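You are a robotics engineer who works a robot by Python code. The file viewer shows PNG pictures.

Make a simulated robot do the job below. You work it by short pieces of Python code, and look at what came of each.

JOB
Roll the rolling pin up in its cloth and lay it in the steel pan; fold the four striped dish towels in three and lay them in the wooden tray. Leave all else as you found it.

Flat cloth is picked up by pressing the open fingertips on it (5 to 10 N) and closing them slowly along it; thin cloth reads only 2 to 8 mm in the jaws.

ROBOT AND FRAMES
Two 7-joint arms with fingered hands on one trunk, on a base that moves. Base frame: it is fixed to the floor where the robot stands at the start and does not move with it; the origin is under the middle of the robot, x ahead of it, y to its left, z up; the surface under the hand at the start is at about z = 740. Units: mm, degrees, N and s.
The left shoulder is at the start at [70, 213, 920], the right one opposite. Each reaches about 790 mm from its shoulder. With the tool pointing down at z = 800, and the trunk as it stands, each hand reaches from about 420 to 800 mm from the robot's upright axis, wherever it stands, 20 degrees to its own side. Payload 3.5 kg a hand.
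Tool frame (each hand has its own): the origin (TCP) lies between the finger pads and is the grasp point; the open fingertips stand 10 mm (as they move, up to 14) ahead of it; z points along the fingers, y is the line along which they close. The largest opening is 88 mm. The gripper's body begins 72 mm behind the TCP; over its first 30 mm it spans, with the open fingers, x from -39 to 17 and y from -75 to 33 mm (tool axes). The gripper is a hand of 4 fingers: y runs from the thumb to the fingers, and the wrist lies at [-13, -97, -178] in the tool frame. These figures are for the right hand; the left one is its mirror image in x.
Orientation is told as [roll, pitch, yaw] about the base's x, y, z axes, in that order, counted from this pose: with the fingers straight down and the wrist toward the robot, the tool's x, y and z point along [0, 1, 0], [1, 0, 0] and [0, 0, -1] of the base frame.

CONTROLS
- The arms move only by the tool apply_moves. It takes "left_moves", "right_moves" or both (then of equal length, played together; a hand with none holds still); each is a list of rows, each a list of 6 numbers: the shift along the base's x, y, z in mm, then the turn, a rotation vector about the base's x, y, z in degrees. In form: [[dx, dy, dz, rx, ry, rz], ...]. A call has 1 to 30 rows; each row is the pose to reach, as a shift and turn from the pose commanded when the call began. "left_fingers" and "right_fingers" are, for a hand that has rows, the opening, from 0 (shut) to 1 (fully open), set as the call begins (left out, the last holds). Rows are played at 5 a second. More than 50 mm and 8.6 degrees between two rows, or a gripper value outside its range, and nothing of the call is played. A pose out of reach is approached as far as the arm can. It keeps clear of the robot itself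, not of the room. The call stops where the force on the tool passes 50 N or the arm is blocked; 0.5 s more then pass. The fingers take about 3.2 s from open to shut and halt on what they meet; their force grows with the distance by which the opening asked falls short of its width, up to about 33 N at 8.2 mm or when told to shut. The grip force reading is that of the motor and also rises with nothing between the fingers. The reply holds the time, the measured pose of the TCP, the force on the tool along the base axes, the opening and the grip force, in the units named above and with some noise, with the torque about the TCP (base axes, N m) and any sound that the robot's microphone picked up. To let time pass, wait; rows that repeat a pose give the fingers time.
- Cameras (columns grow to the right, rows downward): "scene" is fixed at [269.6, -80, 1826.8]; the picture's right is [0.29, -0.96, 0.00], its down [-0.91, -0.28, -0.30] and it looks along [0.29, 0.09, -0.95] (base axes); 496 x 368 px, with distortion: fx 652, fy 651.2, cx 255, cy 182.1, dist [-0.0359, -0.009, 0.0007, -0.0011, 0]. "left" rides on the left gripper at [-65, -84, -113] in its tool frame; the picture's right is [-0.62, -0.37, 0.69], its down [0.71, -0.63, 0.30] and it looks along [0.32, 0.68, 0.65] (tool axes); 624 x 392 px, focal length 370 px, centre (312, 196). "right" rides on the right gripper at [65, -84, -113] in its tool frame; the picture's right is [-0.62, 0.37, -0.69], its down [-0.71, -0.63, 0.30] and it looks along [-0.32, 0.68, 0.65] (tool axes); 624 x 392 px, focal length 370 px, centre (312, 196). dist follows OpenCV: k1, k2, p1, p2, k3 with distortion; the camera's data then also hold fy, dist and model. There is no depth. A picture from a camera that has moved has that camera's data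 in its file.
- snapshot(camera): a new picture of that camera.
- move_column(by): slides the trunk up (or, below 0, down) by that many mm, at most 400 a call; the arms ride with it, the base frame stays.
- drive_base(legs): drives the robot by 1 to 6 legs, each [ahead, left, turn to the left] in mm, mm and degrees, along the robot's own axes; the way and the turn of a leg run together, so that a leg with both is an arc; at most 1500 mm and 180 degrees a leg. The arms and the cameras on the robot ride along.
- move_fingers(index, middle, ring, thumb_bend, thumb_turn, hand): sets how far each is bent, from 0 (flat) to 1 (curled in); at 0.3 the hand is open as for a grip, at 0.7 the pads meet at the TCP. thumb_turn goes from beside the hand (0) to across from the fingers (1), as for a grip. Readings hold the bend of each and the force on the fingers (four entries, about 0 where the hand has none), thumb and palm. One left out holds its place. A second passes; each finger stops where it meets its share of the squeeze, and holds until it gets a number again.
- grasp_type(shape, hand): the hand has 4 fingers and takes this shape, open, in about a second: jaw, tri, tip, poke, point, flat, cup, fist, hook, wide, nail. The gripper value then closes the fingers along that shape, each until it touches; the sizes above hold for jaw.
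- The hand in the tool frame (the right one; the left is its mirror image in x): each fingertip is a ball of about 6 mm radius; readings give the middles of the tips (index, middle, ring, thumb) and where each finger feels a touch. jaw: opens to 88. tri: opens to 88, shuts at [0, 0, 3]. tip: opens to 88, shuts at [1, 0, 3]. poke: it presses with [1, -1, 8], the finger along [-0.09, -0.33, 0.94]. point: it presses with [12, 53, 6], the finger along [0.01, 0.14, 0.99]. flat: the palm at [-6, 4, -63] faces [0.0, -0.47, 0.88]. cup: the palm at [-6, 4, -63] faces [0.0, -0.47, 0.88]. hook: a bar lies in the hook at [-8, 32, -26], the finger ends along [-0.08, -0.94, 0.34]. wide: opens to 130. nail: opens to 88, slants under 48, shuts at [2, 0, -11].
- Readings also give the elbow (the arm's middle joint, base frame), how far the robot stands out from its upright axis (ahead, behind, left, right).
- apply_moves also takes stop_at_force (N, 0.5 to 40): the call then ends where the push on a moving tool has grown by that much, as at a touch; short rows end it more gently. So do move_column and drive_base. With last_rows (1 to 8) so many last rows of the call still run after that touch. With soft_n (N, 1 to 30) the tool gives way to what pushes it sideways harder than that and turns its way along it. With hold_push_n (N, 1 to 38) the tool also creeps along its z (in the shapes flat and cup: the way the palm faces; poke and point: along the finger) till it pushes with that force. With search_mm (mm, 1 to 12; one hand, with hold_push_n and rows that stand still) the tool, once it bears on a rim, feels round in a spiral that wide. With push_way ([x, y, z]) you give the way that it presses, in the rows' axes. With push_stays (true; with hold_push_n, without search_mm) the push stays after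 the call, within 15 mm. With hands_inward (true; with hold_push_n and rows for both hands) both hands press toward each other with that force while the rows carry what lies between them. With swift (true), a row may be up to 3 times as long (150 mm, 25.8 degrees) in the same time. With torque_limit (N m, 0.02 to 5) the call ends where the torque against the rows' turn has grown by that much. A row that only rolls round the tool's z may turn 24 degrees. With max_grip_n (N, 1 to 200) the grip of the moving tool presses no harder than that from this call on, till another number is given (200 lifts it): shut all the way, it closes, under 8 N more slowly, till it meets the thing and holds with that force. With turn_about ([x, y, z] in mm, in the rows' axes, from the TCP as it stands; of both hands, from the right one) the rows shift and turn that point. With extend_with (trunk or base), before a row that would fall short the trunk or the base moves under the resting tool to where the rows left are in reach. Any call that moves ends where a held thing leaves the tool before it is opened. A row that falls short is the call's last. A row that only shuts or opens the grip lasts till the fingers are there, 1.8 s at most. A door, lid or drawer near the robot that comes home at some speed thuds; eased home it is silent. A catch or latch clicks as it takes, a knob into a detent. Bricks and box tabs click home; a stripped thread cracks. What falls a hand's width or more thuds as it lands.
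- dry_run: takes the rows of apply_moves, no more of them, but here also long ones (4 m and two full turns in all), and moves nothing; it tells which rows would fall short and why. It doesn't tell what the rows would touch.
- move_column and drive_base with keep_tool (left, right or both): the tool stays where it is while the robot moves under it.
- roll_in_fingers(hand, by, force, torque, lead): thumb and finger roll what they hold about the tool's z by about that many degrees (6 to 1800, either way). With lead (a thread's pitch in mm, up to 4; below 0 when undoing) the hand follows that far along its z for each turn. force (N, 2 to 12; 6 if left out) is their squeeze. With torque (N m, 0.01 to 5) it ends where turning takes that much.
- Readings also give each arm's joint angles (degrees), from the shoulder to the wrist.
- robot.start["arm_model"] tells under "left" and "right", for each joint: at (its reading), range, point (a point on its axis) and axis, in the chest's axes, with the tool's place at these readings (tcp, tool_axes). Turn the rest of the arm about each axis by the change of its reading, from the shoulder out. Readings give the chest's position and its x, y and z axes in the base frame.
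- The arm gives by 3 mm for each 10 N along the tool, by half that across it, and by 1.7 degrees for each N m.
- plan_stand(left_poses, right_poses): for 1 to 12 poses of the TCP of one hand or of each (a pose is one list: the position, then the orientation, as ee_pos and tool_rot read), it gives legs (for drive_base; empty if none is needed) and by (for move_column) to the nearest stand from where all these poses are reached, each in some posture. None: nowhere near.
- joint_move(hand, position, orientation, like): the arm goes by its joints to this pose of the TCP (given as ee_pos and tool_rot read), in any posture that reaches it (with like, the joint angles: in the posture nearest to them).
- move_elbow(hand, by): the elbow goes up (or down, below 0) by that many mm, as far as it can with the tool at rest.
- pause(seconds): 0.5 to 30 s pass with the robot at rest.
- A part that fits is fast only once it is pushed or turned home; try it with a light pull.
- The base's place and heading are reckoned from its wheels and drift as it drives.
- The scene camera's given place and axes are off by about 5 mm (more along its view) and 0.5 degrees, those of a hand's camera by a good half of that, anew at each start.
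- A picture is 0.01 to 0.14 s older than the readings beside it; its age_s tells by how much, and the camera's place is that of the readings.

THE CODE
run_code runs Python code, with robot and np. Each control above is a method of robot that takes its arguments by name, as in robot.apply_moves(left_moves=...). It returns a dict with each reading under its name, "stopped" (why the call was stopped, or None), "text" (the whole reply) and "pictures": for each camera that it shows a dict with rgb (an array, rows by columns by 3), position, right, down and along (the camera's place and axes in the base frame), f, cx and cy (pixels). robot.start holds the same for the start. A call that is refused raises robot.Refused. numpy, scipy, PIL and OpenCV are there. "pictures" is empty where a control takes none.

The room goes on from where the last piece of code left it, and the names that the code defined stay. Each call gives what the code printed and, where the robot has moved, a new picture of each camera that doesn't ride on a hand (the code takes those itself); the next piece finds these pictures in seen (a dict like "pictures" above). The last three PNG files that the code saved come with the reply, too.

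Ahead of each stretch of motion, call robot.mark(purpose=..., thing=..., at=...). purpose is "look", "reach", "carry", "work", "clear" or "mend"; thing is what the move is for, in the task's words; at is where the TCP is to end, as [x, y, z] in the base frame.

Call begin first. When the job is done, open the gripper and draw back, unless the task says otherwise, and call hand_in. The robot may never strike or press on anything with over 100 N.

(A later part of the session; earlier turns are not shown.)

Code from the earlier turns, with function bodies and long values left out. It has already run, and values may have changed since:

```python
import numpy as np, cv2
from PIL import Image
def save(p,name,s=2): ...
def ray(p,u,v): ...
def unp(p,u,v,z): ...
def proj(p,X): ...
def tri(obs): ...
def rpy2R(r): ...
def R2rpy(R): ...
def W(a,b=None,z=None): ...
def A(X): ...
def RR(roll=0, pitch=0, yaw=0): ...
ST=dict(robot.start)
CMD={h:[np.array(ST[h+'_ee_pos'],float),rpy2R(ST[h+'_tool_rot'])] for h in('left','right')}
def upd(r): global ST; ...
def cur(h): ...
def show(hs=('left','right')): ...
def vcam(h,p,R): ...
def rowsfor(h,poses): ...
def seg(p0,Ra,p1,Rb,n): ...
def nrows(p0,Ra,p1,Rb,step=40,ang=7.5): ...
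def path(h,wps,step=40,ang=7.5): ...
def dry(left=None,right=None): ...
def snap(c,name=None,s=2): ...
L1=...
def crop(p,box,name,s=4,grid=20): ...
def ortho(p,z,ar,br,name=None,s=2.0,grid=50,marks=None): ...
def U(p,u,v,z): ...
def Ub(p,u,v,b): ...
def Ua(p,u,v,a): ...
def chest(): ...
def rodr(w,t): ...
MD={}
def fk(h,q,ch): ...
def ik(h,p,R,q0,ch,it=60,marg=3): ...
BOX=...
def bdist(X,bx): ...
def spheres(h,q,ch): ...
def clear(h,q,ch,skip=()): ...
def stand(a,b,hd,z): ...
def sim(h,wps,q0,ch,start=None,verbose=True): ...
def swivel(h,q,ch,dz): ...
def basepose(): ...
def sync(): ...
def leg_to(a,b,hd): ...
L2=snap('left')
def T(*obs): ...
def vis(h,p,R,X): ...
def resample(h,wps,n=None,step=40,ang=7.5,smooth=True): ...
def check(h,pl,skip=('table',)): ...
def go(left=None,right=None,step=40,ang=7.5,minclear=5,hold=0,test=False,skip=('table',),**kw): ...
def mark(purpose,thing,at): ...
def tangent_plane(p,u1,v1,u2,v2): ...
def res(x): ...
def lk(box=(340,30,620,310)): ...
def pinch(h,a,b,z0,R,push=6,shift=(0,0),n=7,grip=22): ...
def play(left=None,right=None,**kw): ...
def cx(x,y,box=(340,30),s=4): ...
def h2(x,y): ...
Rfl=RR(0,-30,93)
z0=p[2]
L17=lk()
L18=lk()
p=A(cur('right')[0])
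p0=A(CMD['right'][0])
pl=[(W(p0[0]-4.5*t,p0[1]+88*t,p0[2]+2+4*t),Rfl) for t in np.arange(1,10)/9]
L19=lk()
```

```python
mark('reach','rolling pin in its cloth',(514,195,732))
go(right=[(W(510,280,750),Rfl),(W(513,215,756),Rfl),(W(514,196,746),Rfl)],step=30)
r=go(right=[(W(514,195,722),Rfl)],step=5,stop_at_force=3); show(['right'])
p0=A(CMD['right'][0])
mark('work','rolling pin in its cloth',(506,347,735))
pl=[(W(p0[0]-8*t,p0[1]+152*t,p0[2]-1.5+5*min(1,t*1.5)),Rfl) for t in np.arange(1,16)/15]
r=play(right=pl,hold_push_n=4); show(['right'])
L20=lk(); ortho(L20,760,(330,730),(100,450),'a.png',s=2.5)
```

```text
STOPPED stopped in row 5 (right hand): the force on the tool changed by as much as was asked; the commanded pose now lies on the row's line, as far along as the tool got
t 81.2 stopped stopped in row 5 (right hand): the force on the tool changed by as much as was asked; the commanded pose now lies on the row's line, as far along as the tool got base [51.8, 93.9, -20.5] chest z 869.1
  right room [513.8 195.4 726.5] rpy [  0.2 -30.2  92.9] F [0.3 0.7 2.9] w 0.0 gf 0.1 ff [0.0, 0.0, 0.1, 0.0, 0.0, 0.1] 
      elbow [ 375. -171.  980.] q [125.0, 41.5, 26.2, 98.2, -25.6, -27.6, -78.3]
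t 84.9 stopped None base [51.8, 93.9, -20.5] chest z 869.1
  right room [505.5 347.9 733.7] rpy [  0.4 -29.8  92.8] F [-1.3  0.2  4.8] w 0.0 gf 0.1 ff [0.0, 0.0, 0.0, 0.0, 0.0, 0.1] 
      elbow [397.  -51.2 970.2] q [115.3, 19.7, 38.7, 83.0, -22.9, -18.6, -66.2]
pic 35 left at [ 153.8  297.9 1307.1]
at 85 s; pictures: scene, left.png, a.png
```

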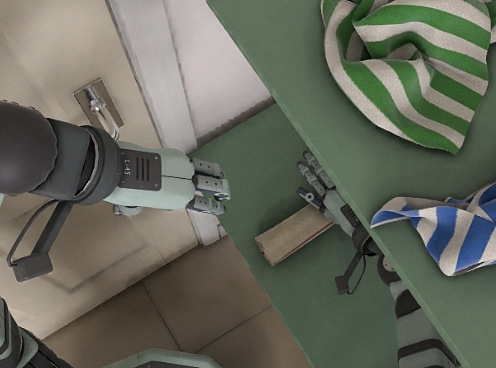

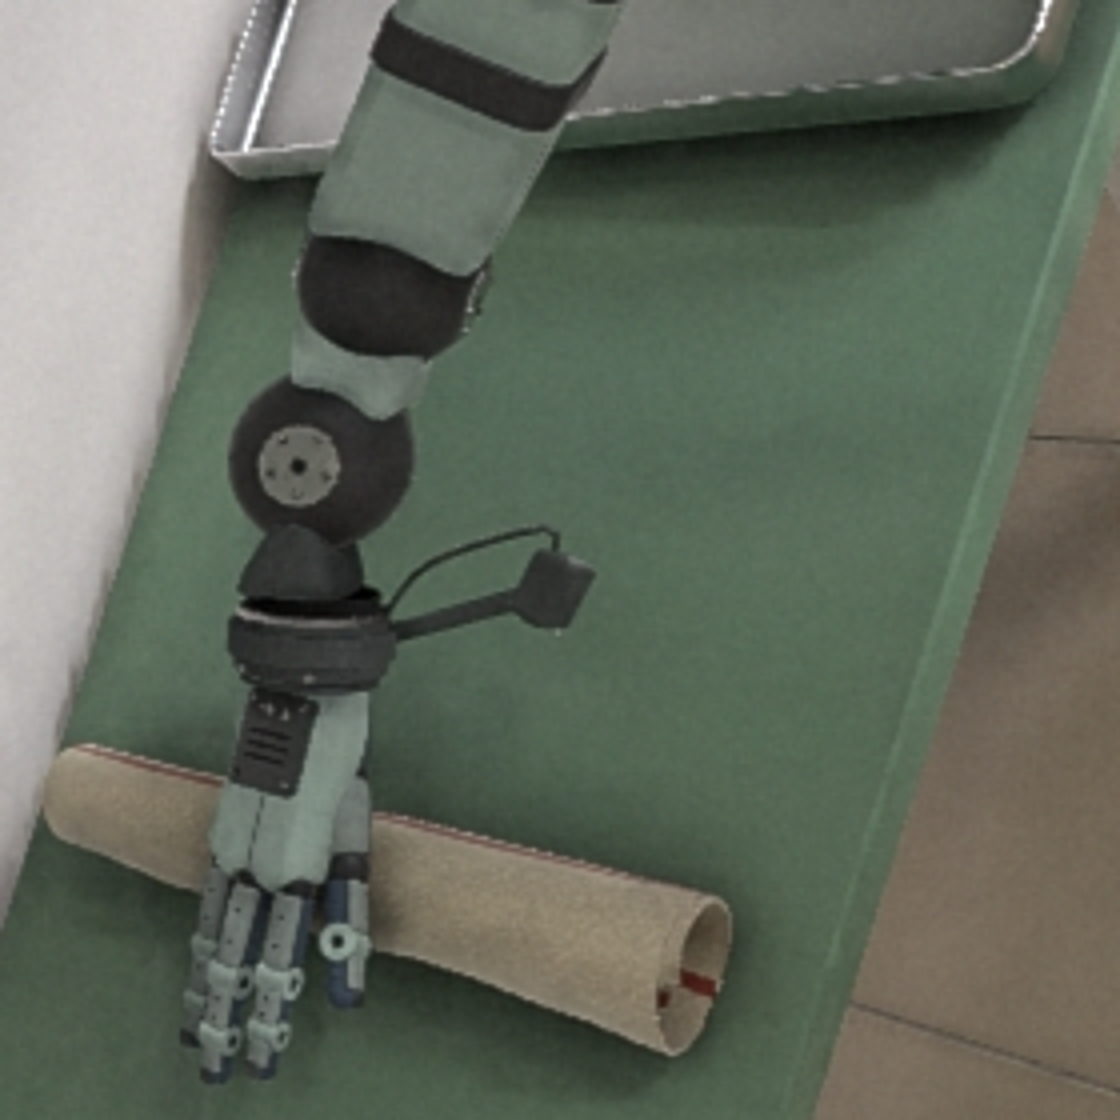

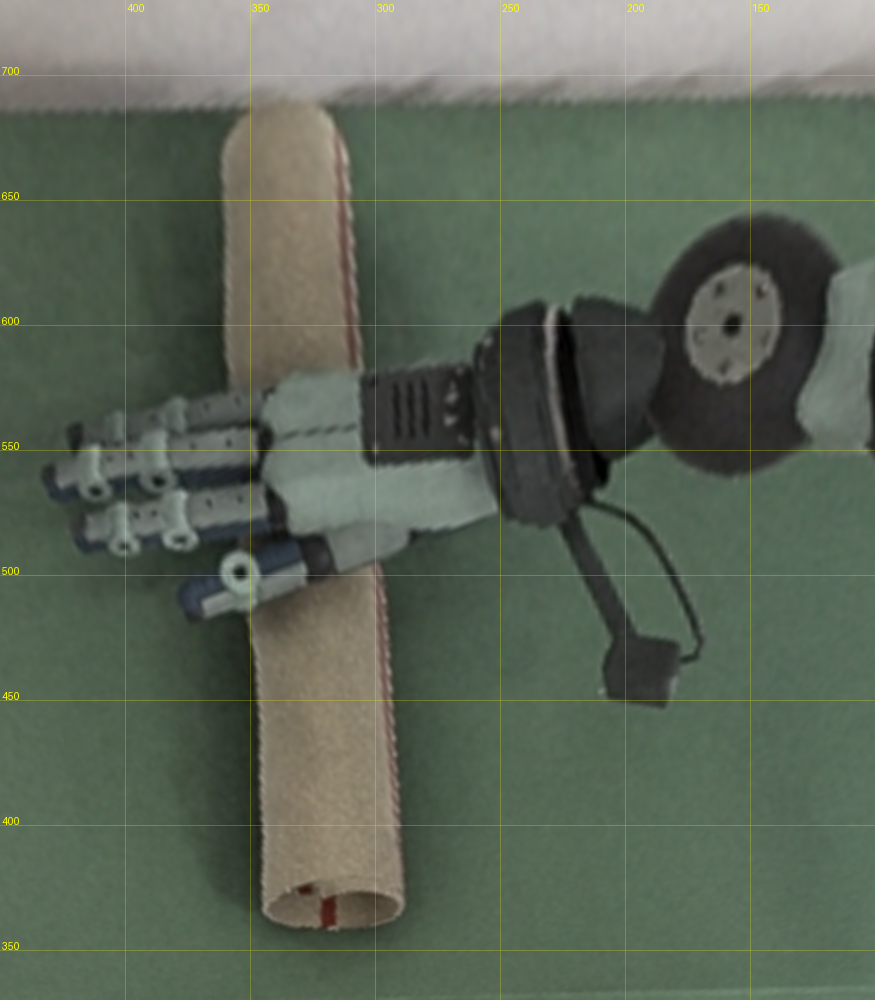

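```python
Rg=RR(0,-15,93)
mark('reach','rolled-up pin',(514,325,762))
go(right=[(W(506,346,755),Rfl),(W(513,325,812),Rg)],step=30)
r=upd(robot.grasp_type(shape='jaw',hand='right')); show(['right']); print(ST['right_fingertips'])
R21=snap('right'); L21=snap('left',False)
ims=[Image.fromarray(p['rgb']).crop(b).resize((900,600),Image.BICUBIC) for p,b in ((L1,(380,260,530,360)),(L2,(340,270,490,370)))]
I=Image.new('RGB',(900,1200)); I.paste(ims[0],(0,0)); I.paste(ims[1],(0,600)); I.save('a.png')
ortho(L21,764,(330,730),(-130,450),'b.png',s=2)
```

```text
t 87.3 stopped None base [51.8, 93.9, -20.5] chest z 869.0
  right room [512.7 324.6 812.1] rpy [  0.6 -15.   92.6] F [-0.  -0.1 -0.4] w 83.6 gf 0.0 ff [0.1, 0.1, 0.0, 0.0, 0.0, 0.0] 
      elbow [ 360.8  -41.9 1039.1] q [130.4, 15.2, 36.9, 78.2, -11.2, -35.4, -55.4]
[[5.3, 48.9, 2.6], [-8.9, 52.1, 2.6], [-23.5, 53.9, -0.9], [7.9, -42.3, 2.5]]
pic 36 right at [453.1 210.9 900.6]
pic 37 left at [ 154.6  298.2 1307.2]
at 87 s; pictures: scene, right.png, a.png, b.png
```

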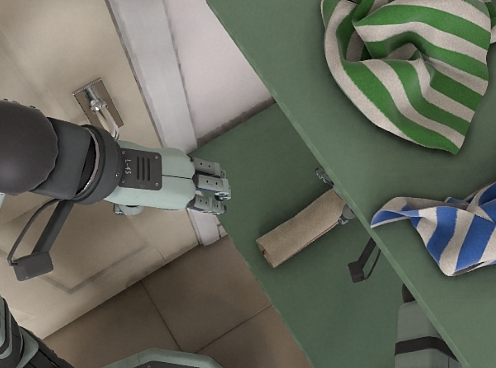

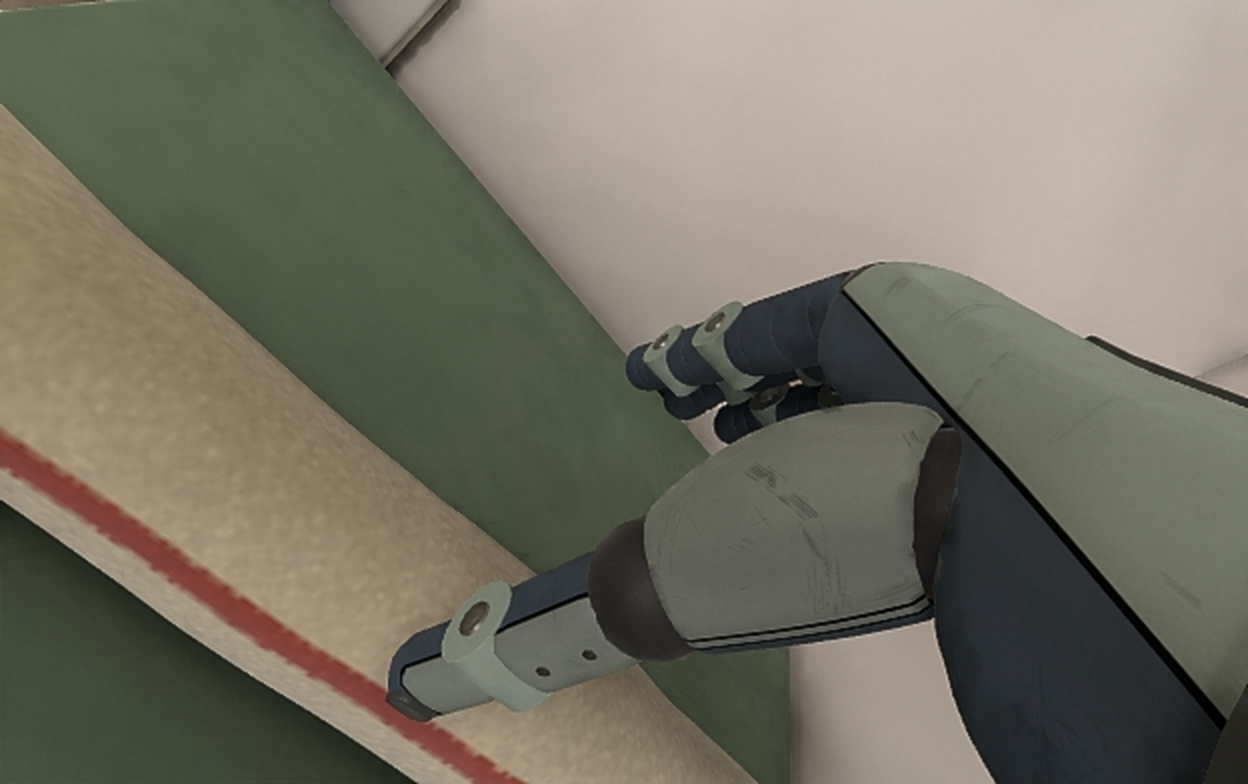

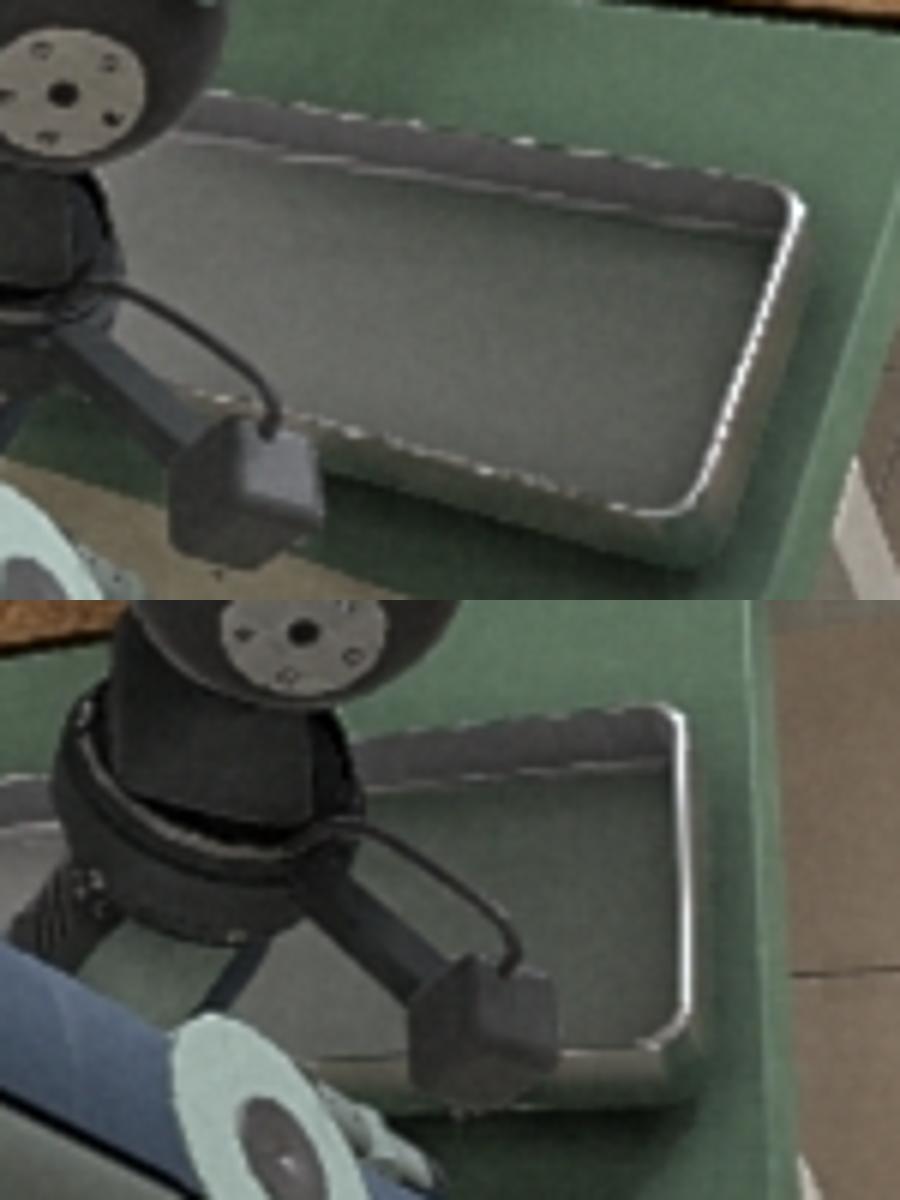

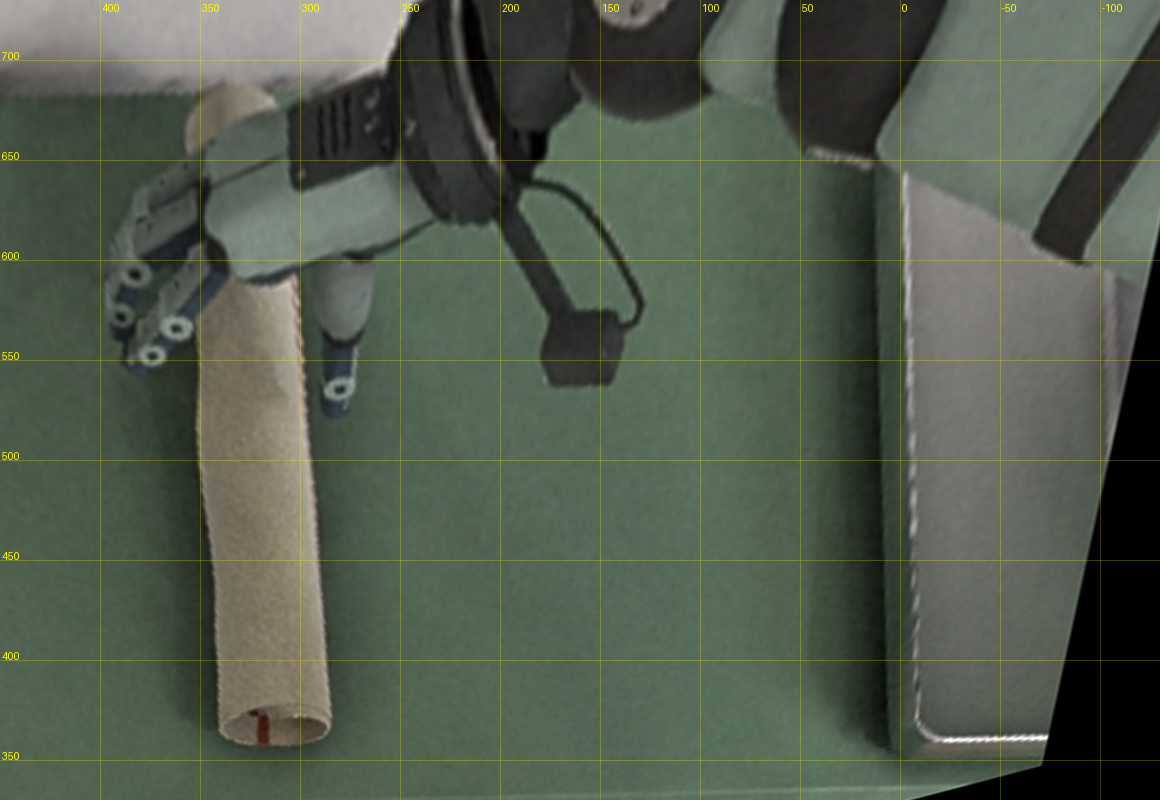

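```python
Rg=RR(0,-11,93.3)
go(right=[(W(513,322,790),Rg)],step=8,right_fingers=0.86)
r=go(right=[(W(513,322,758.5),Rg)],step=8,stop_at_force=5); show(['right'])
r=play(right=[tuple(CMD['right'])],right_fingers=0.0,max_grip_n=20); show(['right']); print(ST['right_fingertips'])
mark('carry','rolled-up pin',(527,-62,762))
go(right=[(W(513,321,775),Rg),(W(515,300,805),Rg)],step=14); show(['right'])
L22=lk(); R22=snap('right')
```

```text
t 90.7 stopped None base [51.8, 93.9, -20.5] chest z 869.0
  right room [512.7 321.2 758.2] rpy [  0.2 -11.1  93.1] F [ 0.1 -0.3 -0.5] w 74.8 gf 0.0 ff [0.1, 0.0, 0.1, 0.1, 0.0, 0.0] 
      elbow [ 366.6  -27.4 1026. ] q [127.1, 12.7, 33.7, 79.3, -11.1, -32.3, -58.2]
t 94.0 stopped None base [51.8, 93.9, -20.5] chest z 869.0
  right room [512.9 320.9 758.7] rpy [  0.2 -11.   93.1] F [-0.6  0.2  0.3] w 35.4 gf 20.0 ff [0.0, 0.1, 0.0, 0.0, 1.0, 0.0] 
      elbow [ 366.6  -27.4 1026. ] q [127.1, 12.7, 33.7, 79.2, -11.1, -32.5, -58.1]
[[2.5, 12.9, 3.9], [-8.8, 13.2, 3.7], [-22.9, 13.3, 0.6], [2.4, -39.2, 2.5]]
t 95.5 stopped None base [51.8, 93.9, -20.5] chest z 869.0
  right room [515.2 298.  805.4] rpy [  0.2 -11.1  93. ] F [-0.3  0.  -3.2] w 35.4 gf 19.9 ff [0.1, 0.0, 0.0, 0.0, 1.0, 0.1] 
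      elbow [ 354.9  -50.  1048.1] q [133.1, 15.9, 33.4, 80.4, -10.8, -37.6, -56.4]
pic 38 left at [ 154.9  298.3 1307.1]
pic 39 right at [455.5 190.8 900.7]
at 97 s; pictures: scene, left.png, right.png
```

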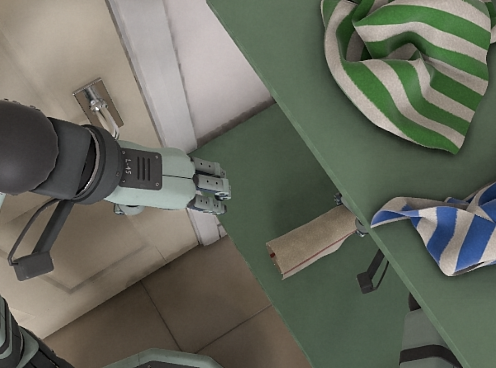

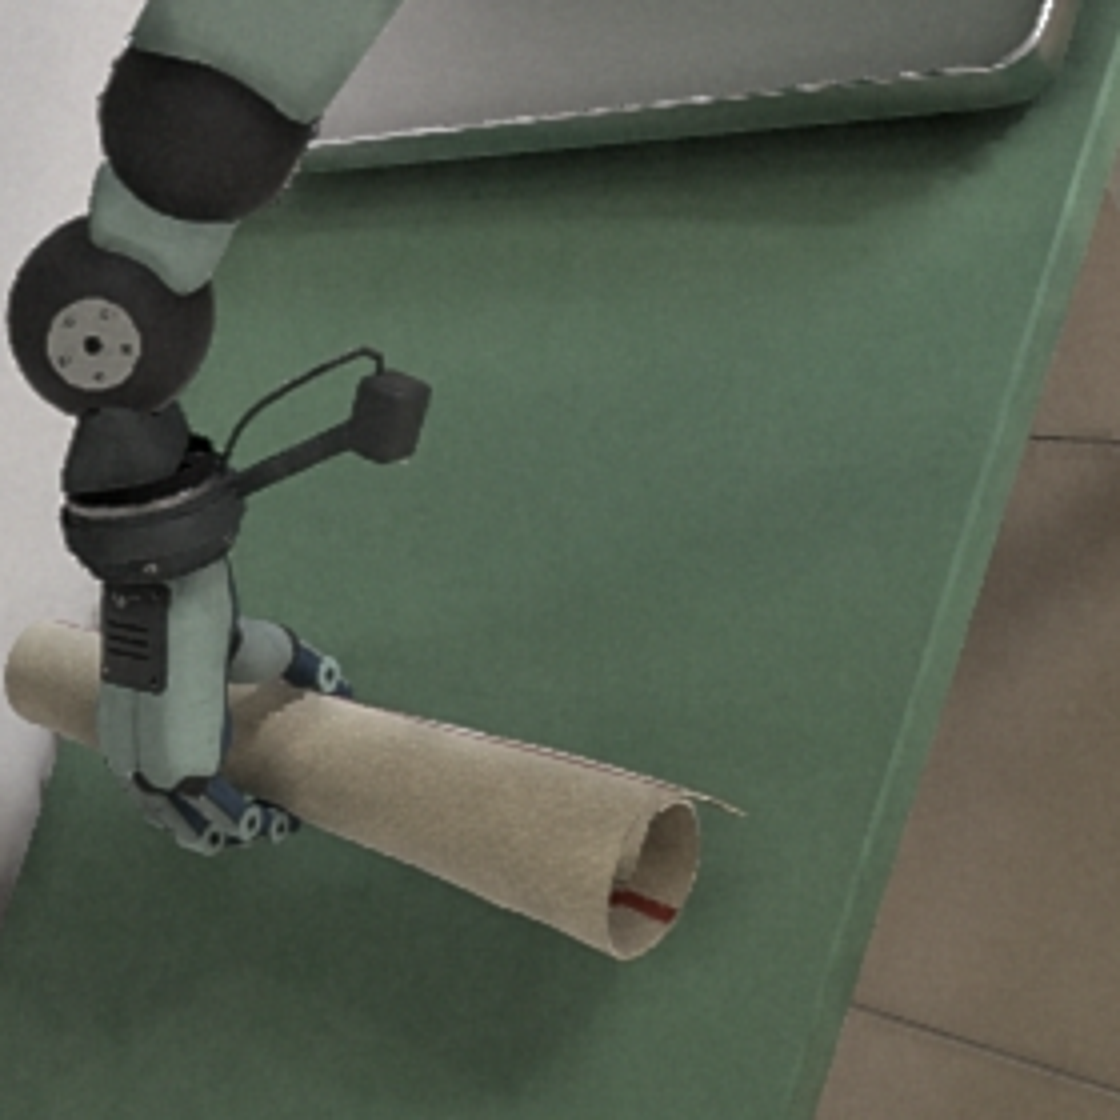

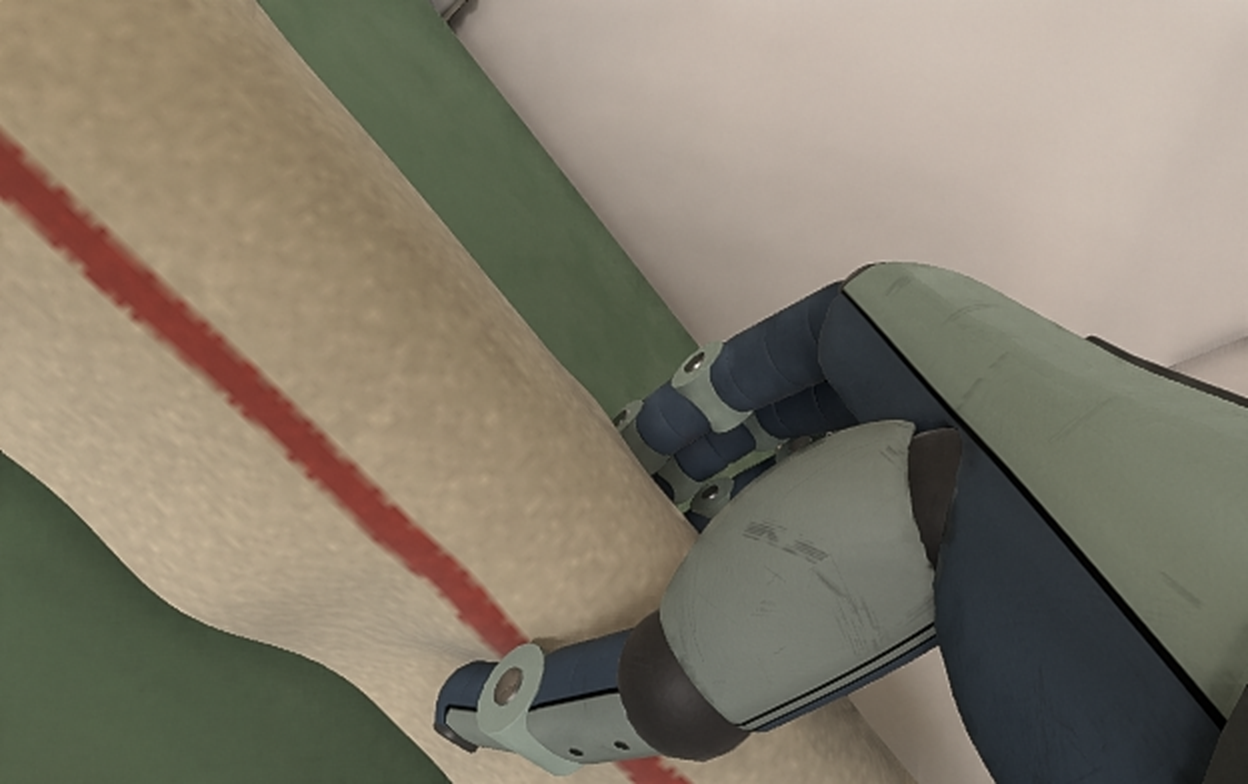

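```python
Rh=RR(0,-8,90.5)
wp=[(W(520,200,815),RR(0,-10,92)),(W(526,40,818),Rh),(W(527,0,808),Rh),(W(527,-22,790),Rh),(W(527,-42,774),Rh)]
go(right=wp,step=28,test=True)
go(right=wp,step=28); show(['right'])
L23=snap('left',False); ortho(L23,770,(330,730),(-130,100),'a.png',s=2.5); R23=snap('right')
```

```text
check right 13 rows (np.float64(0.006959887096911743), (55, 'shelf', 'fore'), array([162.,  46.,  -9.,  96., -10., -57., -88.]))
t 100.7 stopped None base [51.8, 93.9, -20.5] chest z 869.2
  right room [527.1 -43.9 773.8] rpy [ 0.3 -7.8 90.5] F [ 0.   0.1 -2.8] w 35.4 gf 20.1 ff [0.0, 0.0, 0.0, 0.1, 1.0, 0.0] 
      elbow [ 278.1 -241.1 1052. ] q [162.6, 46.2, -9.1, 96.4, -9.6, -57.2, -87.7]
pic 40 left at [ 155.3  296.9 1307.3]
pic 41 right at [ 462.4 -142.8  875.4]
at 101 s; pictures: scene, a.png, right.png
```

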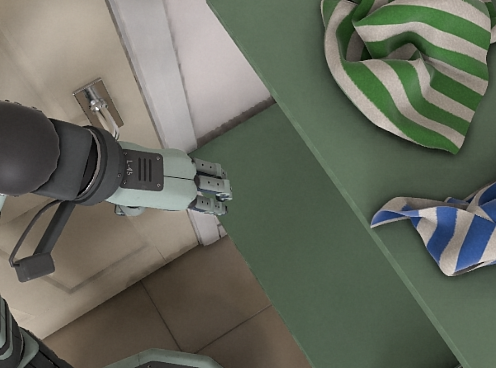

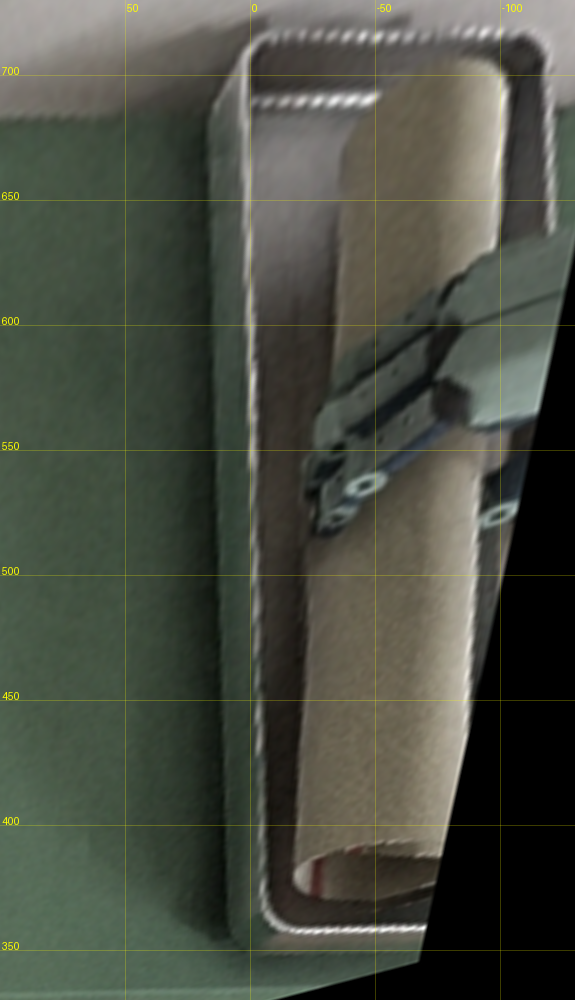

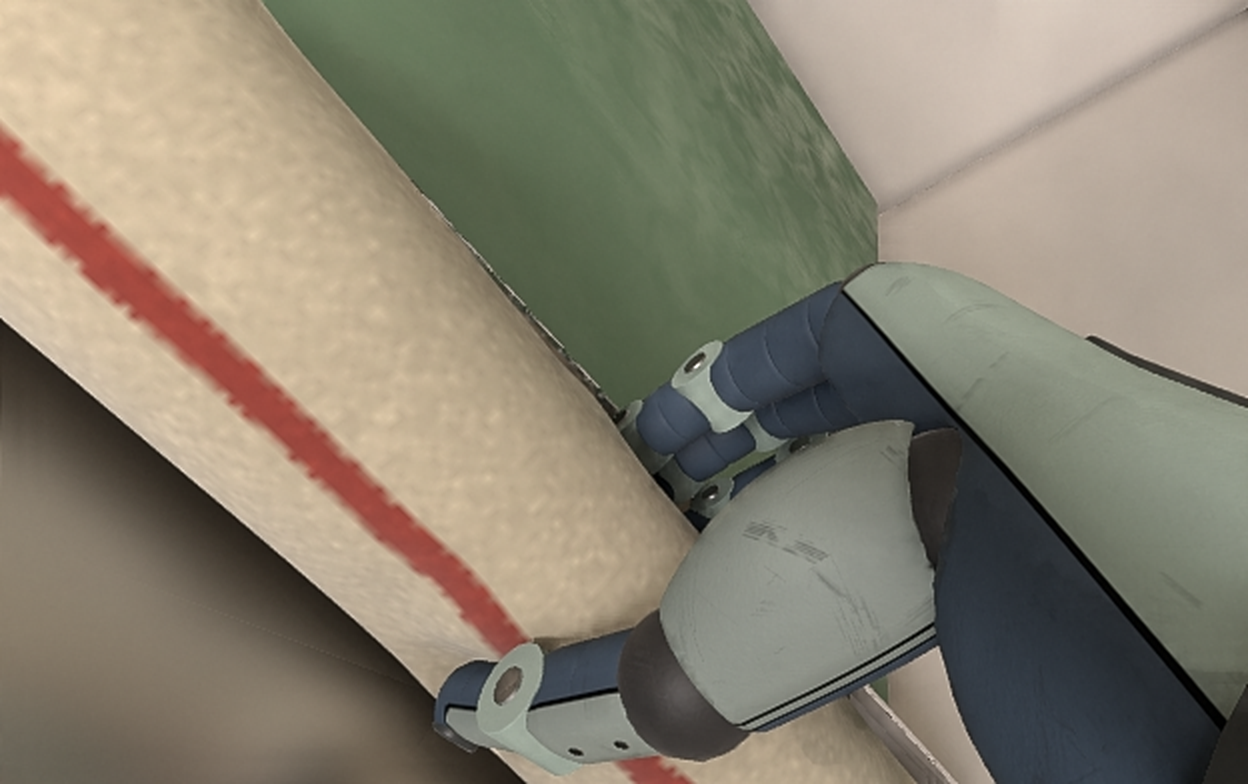

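```python
Rh=RR(0,-8,93.5)
r=go(right=[(W(527,-50,754),Rh)],step=4,stop_at_force=4); show(['right'])
p=A(CMD['right'][0])
mark('clear','rolled-up pin',(520,-45,840))
play(right=[(W(p[0],p[1]-i,p[2]),Rh) for i in range(1,6)],right_fingers=0.72); show(['right']); print(ST['right_fingertips'])
go(right=[(W(p[0],p[1]-6,p[2]+15),Rh),(W(p[0],p[1]-6,820),Rh)],step=14); show(['right'])
L24=snap('left',False); ortho(L24,770,(330,730),(-130,100),'a.png',s=2.5); R24=snap('right')
```

```text
STOPPED stopped in row 6 (right hand): the force on the tool changed by as much as was asked; the commanded pose now lies on the row's line, as far along as the tool got
t 102.4 stopped stopped in row 6 (right hand): the force on the tool changed by as much as was asked; the commanded pose now lies on the row's line, as far along as the tool got base [51.8, 93.9, -20.5] chest z 869.2
  right room [526.6 -47.6 763.1] rpy [ 0.3 -7.9 92.5] F [ 0.1 -0.1 -0.8] w 34.3 gf 20.7 ff [0.0, 0.0, 0.0, 0.0, 1.2, 0.0] 
      elbow [ 283.9 -240.1 1047.1] q [160.6, 46.7, -9.4, 95.3, -10.8, -58.2, -89.8]
t 103.6 stopped None base [51.8, 93.9, -20.5] chest z 869.2
  right room [527.2 -52.6 763.1] rpy [ 0.3 -8.  93.5] F [ 0.1  0.2 -0.4] w 61.9 gf 0.1 ff [0.0, 0.1, 0.1, 0.0, 0.1, 0.1] 
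      elbow [ 284.6 -240.7 1045.9] q [160.2, 46.9, -9.7, 94.3, -11.3, -59.8, -90.5]
[[5.4, 36.8, 3.2], [-8.7, 37.5, 3.1], [-23.0, 38.0, 0.4], [0.0, -38.3, 2.5]]
t 105.3 stopped None base [51.8, 93.9, -20.5] chest z 869.2
  right room [526.5 -53.4 820.6] rpy [ 0.3 -8.  93.9] F [-0.3  0.1 -0.2] w 61.5 gf 0.1 ff [0.1, 0.0, 0.0, 0.0, 0.1, 0.1] 
      elbow [ 269.9 -240.6 1059. ] q [165.5, 45.5, -7.6, 90.9, -10.5, -67.0, -85.4]
pic 42 left at [ 155.   296.9 1307.3]
pic 43 right at [ 468.1 -156.7  921.5]
at 105 s; pictures: scene, a.png, right.png
```

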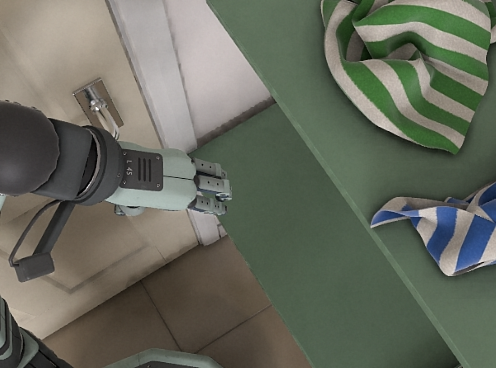

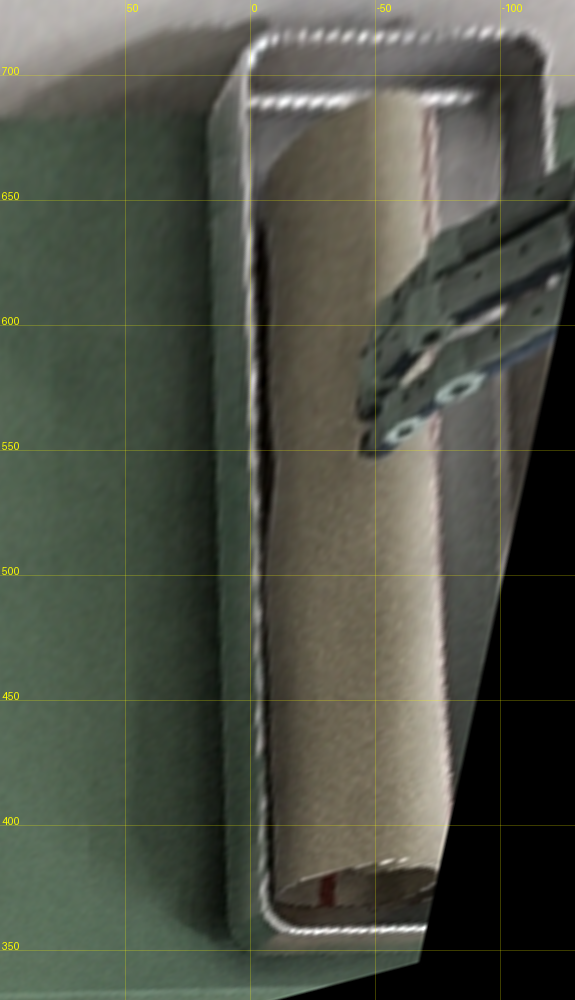

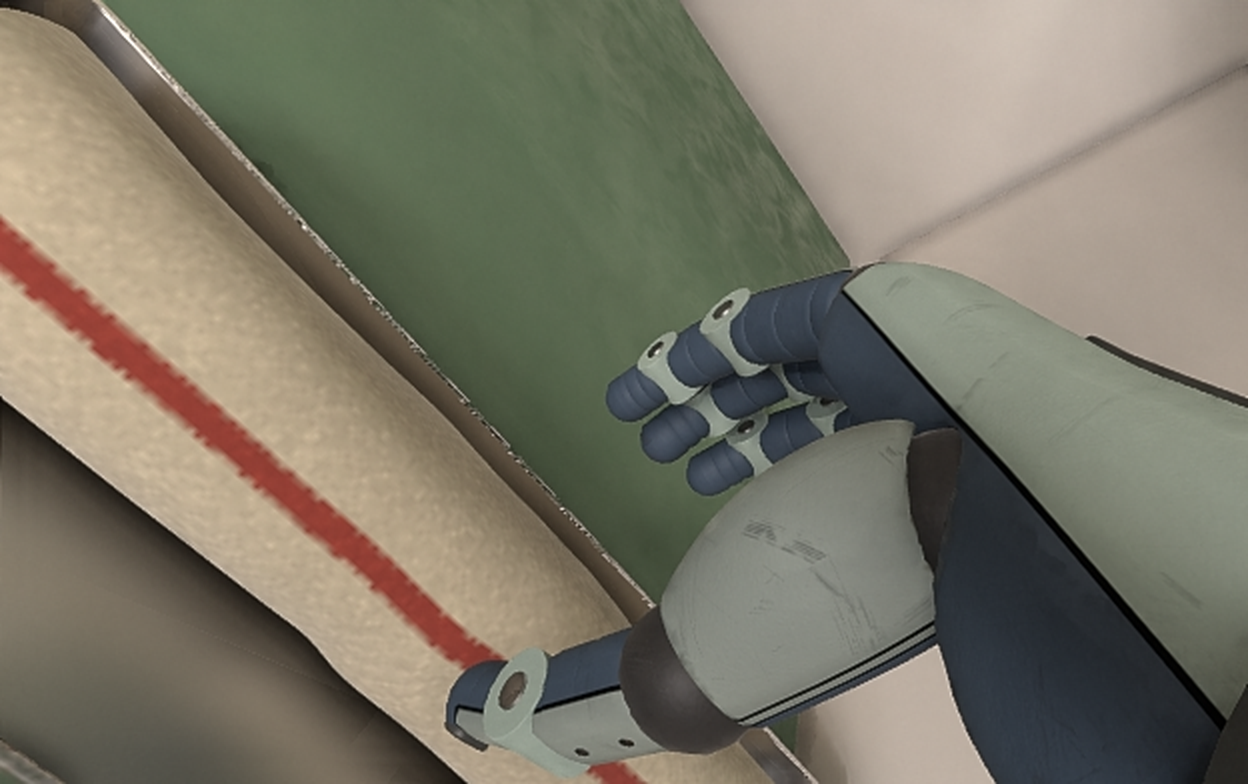

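```python
ortho(L2,0,(-800,800),(-2400,400),'a.png',s=0.45,grid=200)
crop(L24,(140,0,300,140),'b.png',7,10)
crop(seen['scene'],(310,0,496,290),'c.png',4,20)
print(U(L2,520,75,740),U(L2,545,128,740),U(L2,565,245,740))
```

```text
[  143.6 -1105.8   740. ] [ 131.1 -673.9  740. ] [ 168.1 -221.6  740. ]
at 105 s; pictures: a.png, b.png, c.png
```

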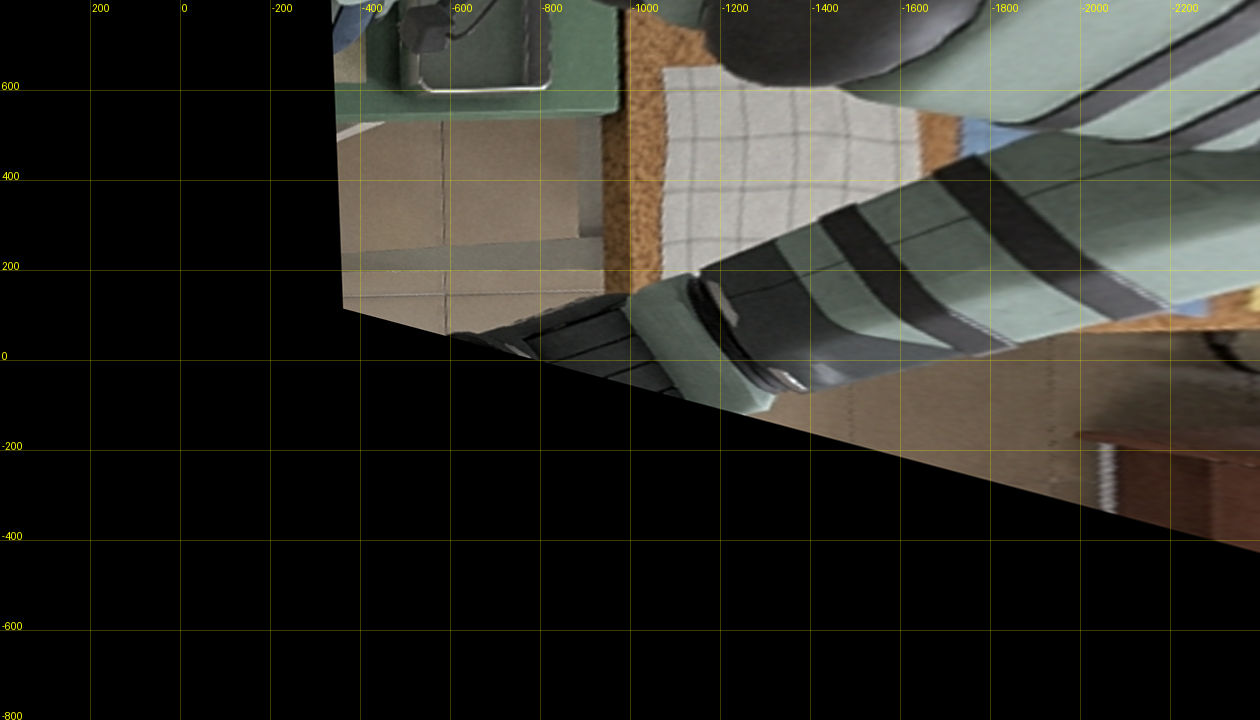

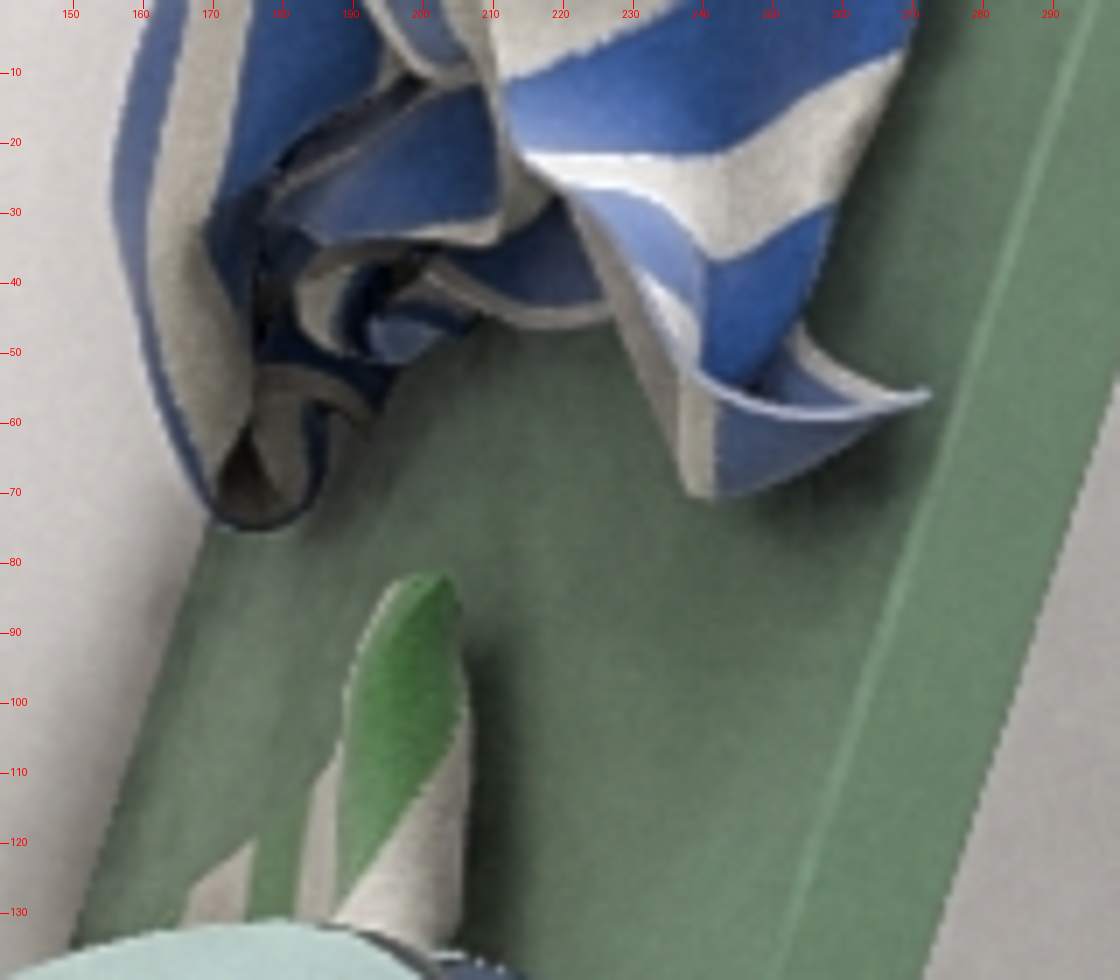

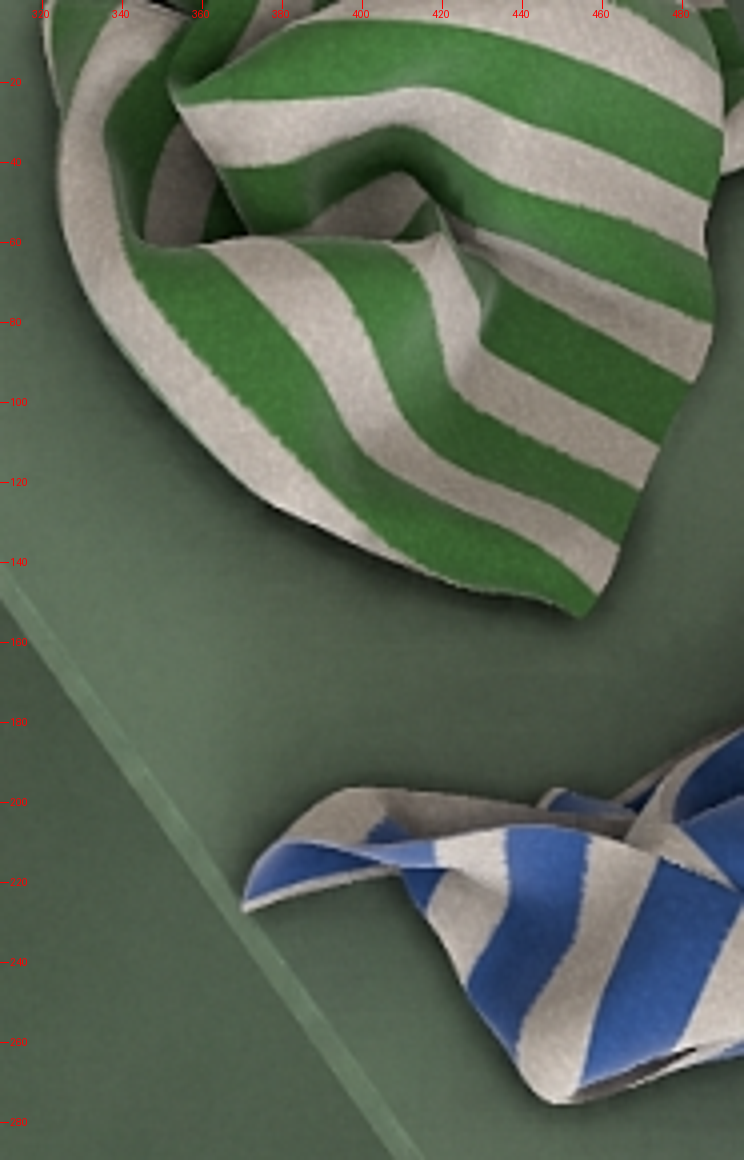

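```python
BOX['tray']=([468,-850,1160],[715,-510,1225]); BOX['shelf']=([437,-1500,1140],[760,560,1167])
ch=chest()
for pos,rp in [((290,300,1060),(0,-20,0)),((290,260,1060),(0,-20,0)),((300,300,1060),(0,-30,10)),((280,320,1080),(0,-15,-15)),((320,330,1060),(0,-25,0))]:
    print(pos,rp); q,_=sim('left',[('x',W(pos),RR(*rp))],ST['left_joint angles'],ch)
    print('    after',[clear('left',q,stand(-23-37*s,104-54*s,21-21*s,869)) for s in (0,.5,1)],[clear('left',q,stand(-60,50,0,z)) for z in (970,1070,1170,1270)])
for pos,rp in [((375,40,950),(0,-15,21)),((385,30,950),(0,-20,10))]:
    print(pos,rp); q,_=sim('right',[('m',W(450,-20,880),RR(0,-10,60)),('x',W(pos),RR(*rp))],ST['right_joint angles'],ch)
    print('    after',[clear('right',q,stand(-23-37*s,104-54*s,21-21*s,869)) for s in (0,.5,1)],[clear('right',q,stand(-60,50,0,z)) for z in (970,1070,1170,1270)])
```

```text
(290, 300, 1060) (0, -20, 0)
   x err 109/109 q [167.   0.  12.  46. -81. -85.  70.] elbow [  56.  355. 1151.] (55, 'lwall', 'fore')
    after [(85, 'lwall', 'fore'), (80, 'shelf', 'palm'), (78, 'shelf', 'palm')] [(138, 'shelf', 'palm'), (182, 'handle', 'upper'), (200, 'handle', 'upper'), (209, 'lwall', 'upper')]
(290, 260, 1060) (0, -20, 0)
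   x err 109/109 q [167.  -4.  20.  43. -81. -91.  79.] elbow [  64.  331. 1150.] (65, 'lwall', 'fore')
    after [(99, 'shelf', 'palm'), (94, 'shelf', 'palm'), (100, 'shelf', 'palm')] [(155, 'shelf', 'palm'), (185, 'handle', 'upper'), (200, 'handle', 'upper'), (209, 'lwall', 'upper')]
(300, 300, 1060) (0, -30, 10)
   x err 133/133 q [167.  -8.   4.  38. -81. -84.  80.] elbow [  69.  321. 1148.] (56, 'lwall', 'fore')
    after [(86, 'shelf', 'palm'), (77, 'shelf', 'palm'), (78, 'shelf', 'palm')] [(145, 'shelf', 'palm'), (185, 'handle', 'upper'), (200, 'handle', 'upper'), (209, 'lwall', 'upper')]
(280, 320, 1080) (0, -15, -15)
   x err 79/79 q [167.  11.  17.  51. -81. -83.  54.] elbow [  36.  403. 1147.] (23, 'lwall', 'fore')
    after [(23, 'lwall', 'fore'), (85, 'handle', 'upper'), (85, 'shelf', 'palm')] [(144, 'shelf', 'palm'), (163, 'lwall', 'upper'), (163, 'lwall', 'upper'), (163, 'lwall', 'upper')]
(320, 330, 1060) (0, -25, 0)
   x err 106/106 q [167.  -8. -21.  54. -81. -48.  51.] elbow [  65.  328. 1149.] (42, 'lwall', 'fore')
    after [(48, 'shelf', 'palm'), (26, 'shelf', 'palm'), (17, 'shelf', 'palm')] [(85, 'shelf', 'palm'), (180, 'shelf', 'palm'), (200, 'handle', 'upper'), (209, 'lwall', 'upper')]
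(375, 40, 950) (0, -15, 21)
   m err 0/0 q [167.  -4. -58. 119. -77. -27. -38.] elbow [ 197.  -43. 1154.] (57, 'shelf', 'fore')
   x err 101/101 q [167. -20. -67. 125. -81. -20.  -5.] elbow [ 163.   27. 1146.] (64, 'shelf', 'w6')
    after [(66, 'shelf', 'w6'), (113, 'shelf', 'w7'), (127, 'cork', 'upper')] [(107, 'shelf', 'palm'), (103, 'shelf', 'palm'), (150, 'shelf', 'palm'), (228, 'shelf', 'palm')]
(385, 30, 950) (0, -20, 10)
   m err 0/0 q [167.  -4. -58. 119. -77. -27. -38.] elbow [ 197.  -43. 1154.] (57, 'shelf', 'fore')
   x err 110/110 q [167. -20. -74. 136. -81. -10. -14.] elbow [ 160.   25. 1147.] (72, 'shelf', 'w6')
    after [(113, 'shelf', 'w7'), (115, 'cork', 'upper'), (127, 'cork', 'upper')] [(136, 'shelf', 'palm'), (125, 'shelf', 'palm'), (160, 'shelf', 'palm'), (229, 'shelf', 'palm')]
at 105 s; pictures: none, as the robot has not moved
```

```python
rng=np.random.default_rng(0)
def margin(h,q): m=MD[h]; return np.minimum(q-m['lo'],m['hi']-q)
def sols(h,p,R,ch,n=40):
    out=[]
    for i in range(n):
        q,e=ik(h,p,R,rng.uniform(MD[h]['lo'],MD[h]['hi']),ch,it=80)
        if e<1 and all(np.abs(q-o).max()>18 for o in out): out.append(q)
    return out
ch=stand(-60,0,0,1270)
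for nm,pos,rp in [('pick',(580,-150,1180),(0,0,0)),('hold',(400,-150,1450),(0,-40,0)),('high',(600,-150,1520),(0,-45,0))]:
    print(nm)
    for q in sorted(sols('right',W(pos),RR(*rp),ch,60),key=lambda q:fk('right',q,ch)[2][3][2]):
        print('  ',np.round(q),'elbow',np.round(A(fk('right',q,ch)[2][3])),'marg',margin('right',q).min().round(),clear('right',q,ch))
```

```text
pick
   [105.  23.  99.  64.  80.  18. -52.] elbow [ 280. -302. 1346.] marg 4.0 (60, 'shelf', 'palm')
   [121.  21.  64.  72.  62.  -4. -37.] elbow [ 258. -294. 1408.] marg 22.0 (60, 'shelf', 'palm')
   [134.  12.  35.  77.  38. -17. -20.] elbow [ 235. -258. 1456.] marg 35.0 (60, 'shelf', 'palm')
   [138. -19. -20.  79. -25. -20.  24.] elbow [ 215. -126. 1463.] marg 4.0 (60, 'shelf', 'palm')
   [141.  -5.   4.  81.   3. -23.   4.] elbow [ 216. -186. 1480.] marg 18.0 (60, 'shelf', 'palm')
hold
code7:37: RuntimeWarning: divide by zero encountered in scalar divide
  dq*=min(1,15/np.abs(dq).max()); q=np.clip(q+dq,m['lo']+marg,m['hi']-marg)
   [ -18.  141. -100.  119.   80.   10.  -10.] elbow [  91. -376. 1504.] marg 4.0 (312, 'shelf', 'palm')
   [166.  38.  74. 120.  76.   9.  -9.] elbow [  75. -373. 1511.] marg 4.0 (312, 'shelf', 'palm')
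high
   [117.  21. 128.  60.  67.  46. -78.] elbow [ 252. -297. 1416.] marg 17.0 (145, 'bwall', 'palm')
   [131.  24.  97.  63.  62.  27. -60.] elbow [ 216. -306. 1460.] marg 22.0 (145, 'bwall', 'palm')
   [149.  20.  59.  68.  47.   7. -38.] elbow [ 168. -288. 1508.] marg 21.0 (145, 'bwall', 'palm')
   [164. -13. -10.  74.  -8.  -8.  15.] elbow [ 113. -152. 1541.] marg 6.0 (145, 'bwall', 'palm')
at 105 s; pictures: none, as the robot has not moved
```

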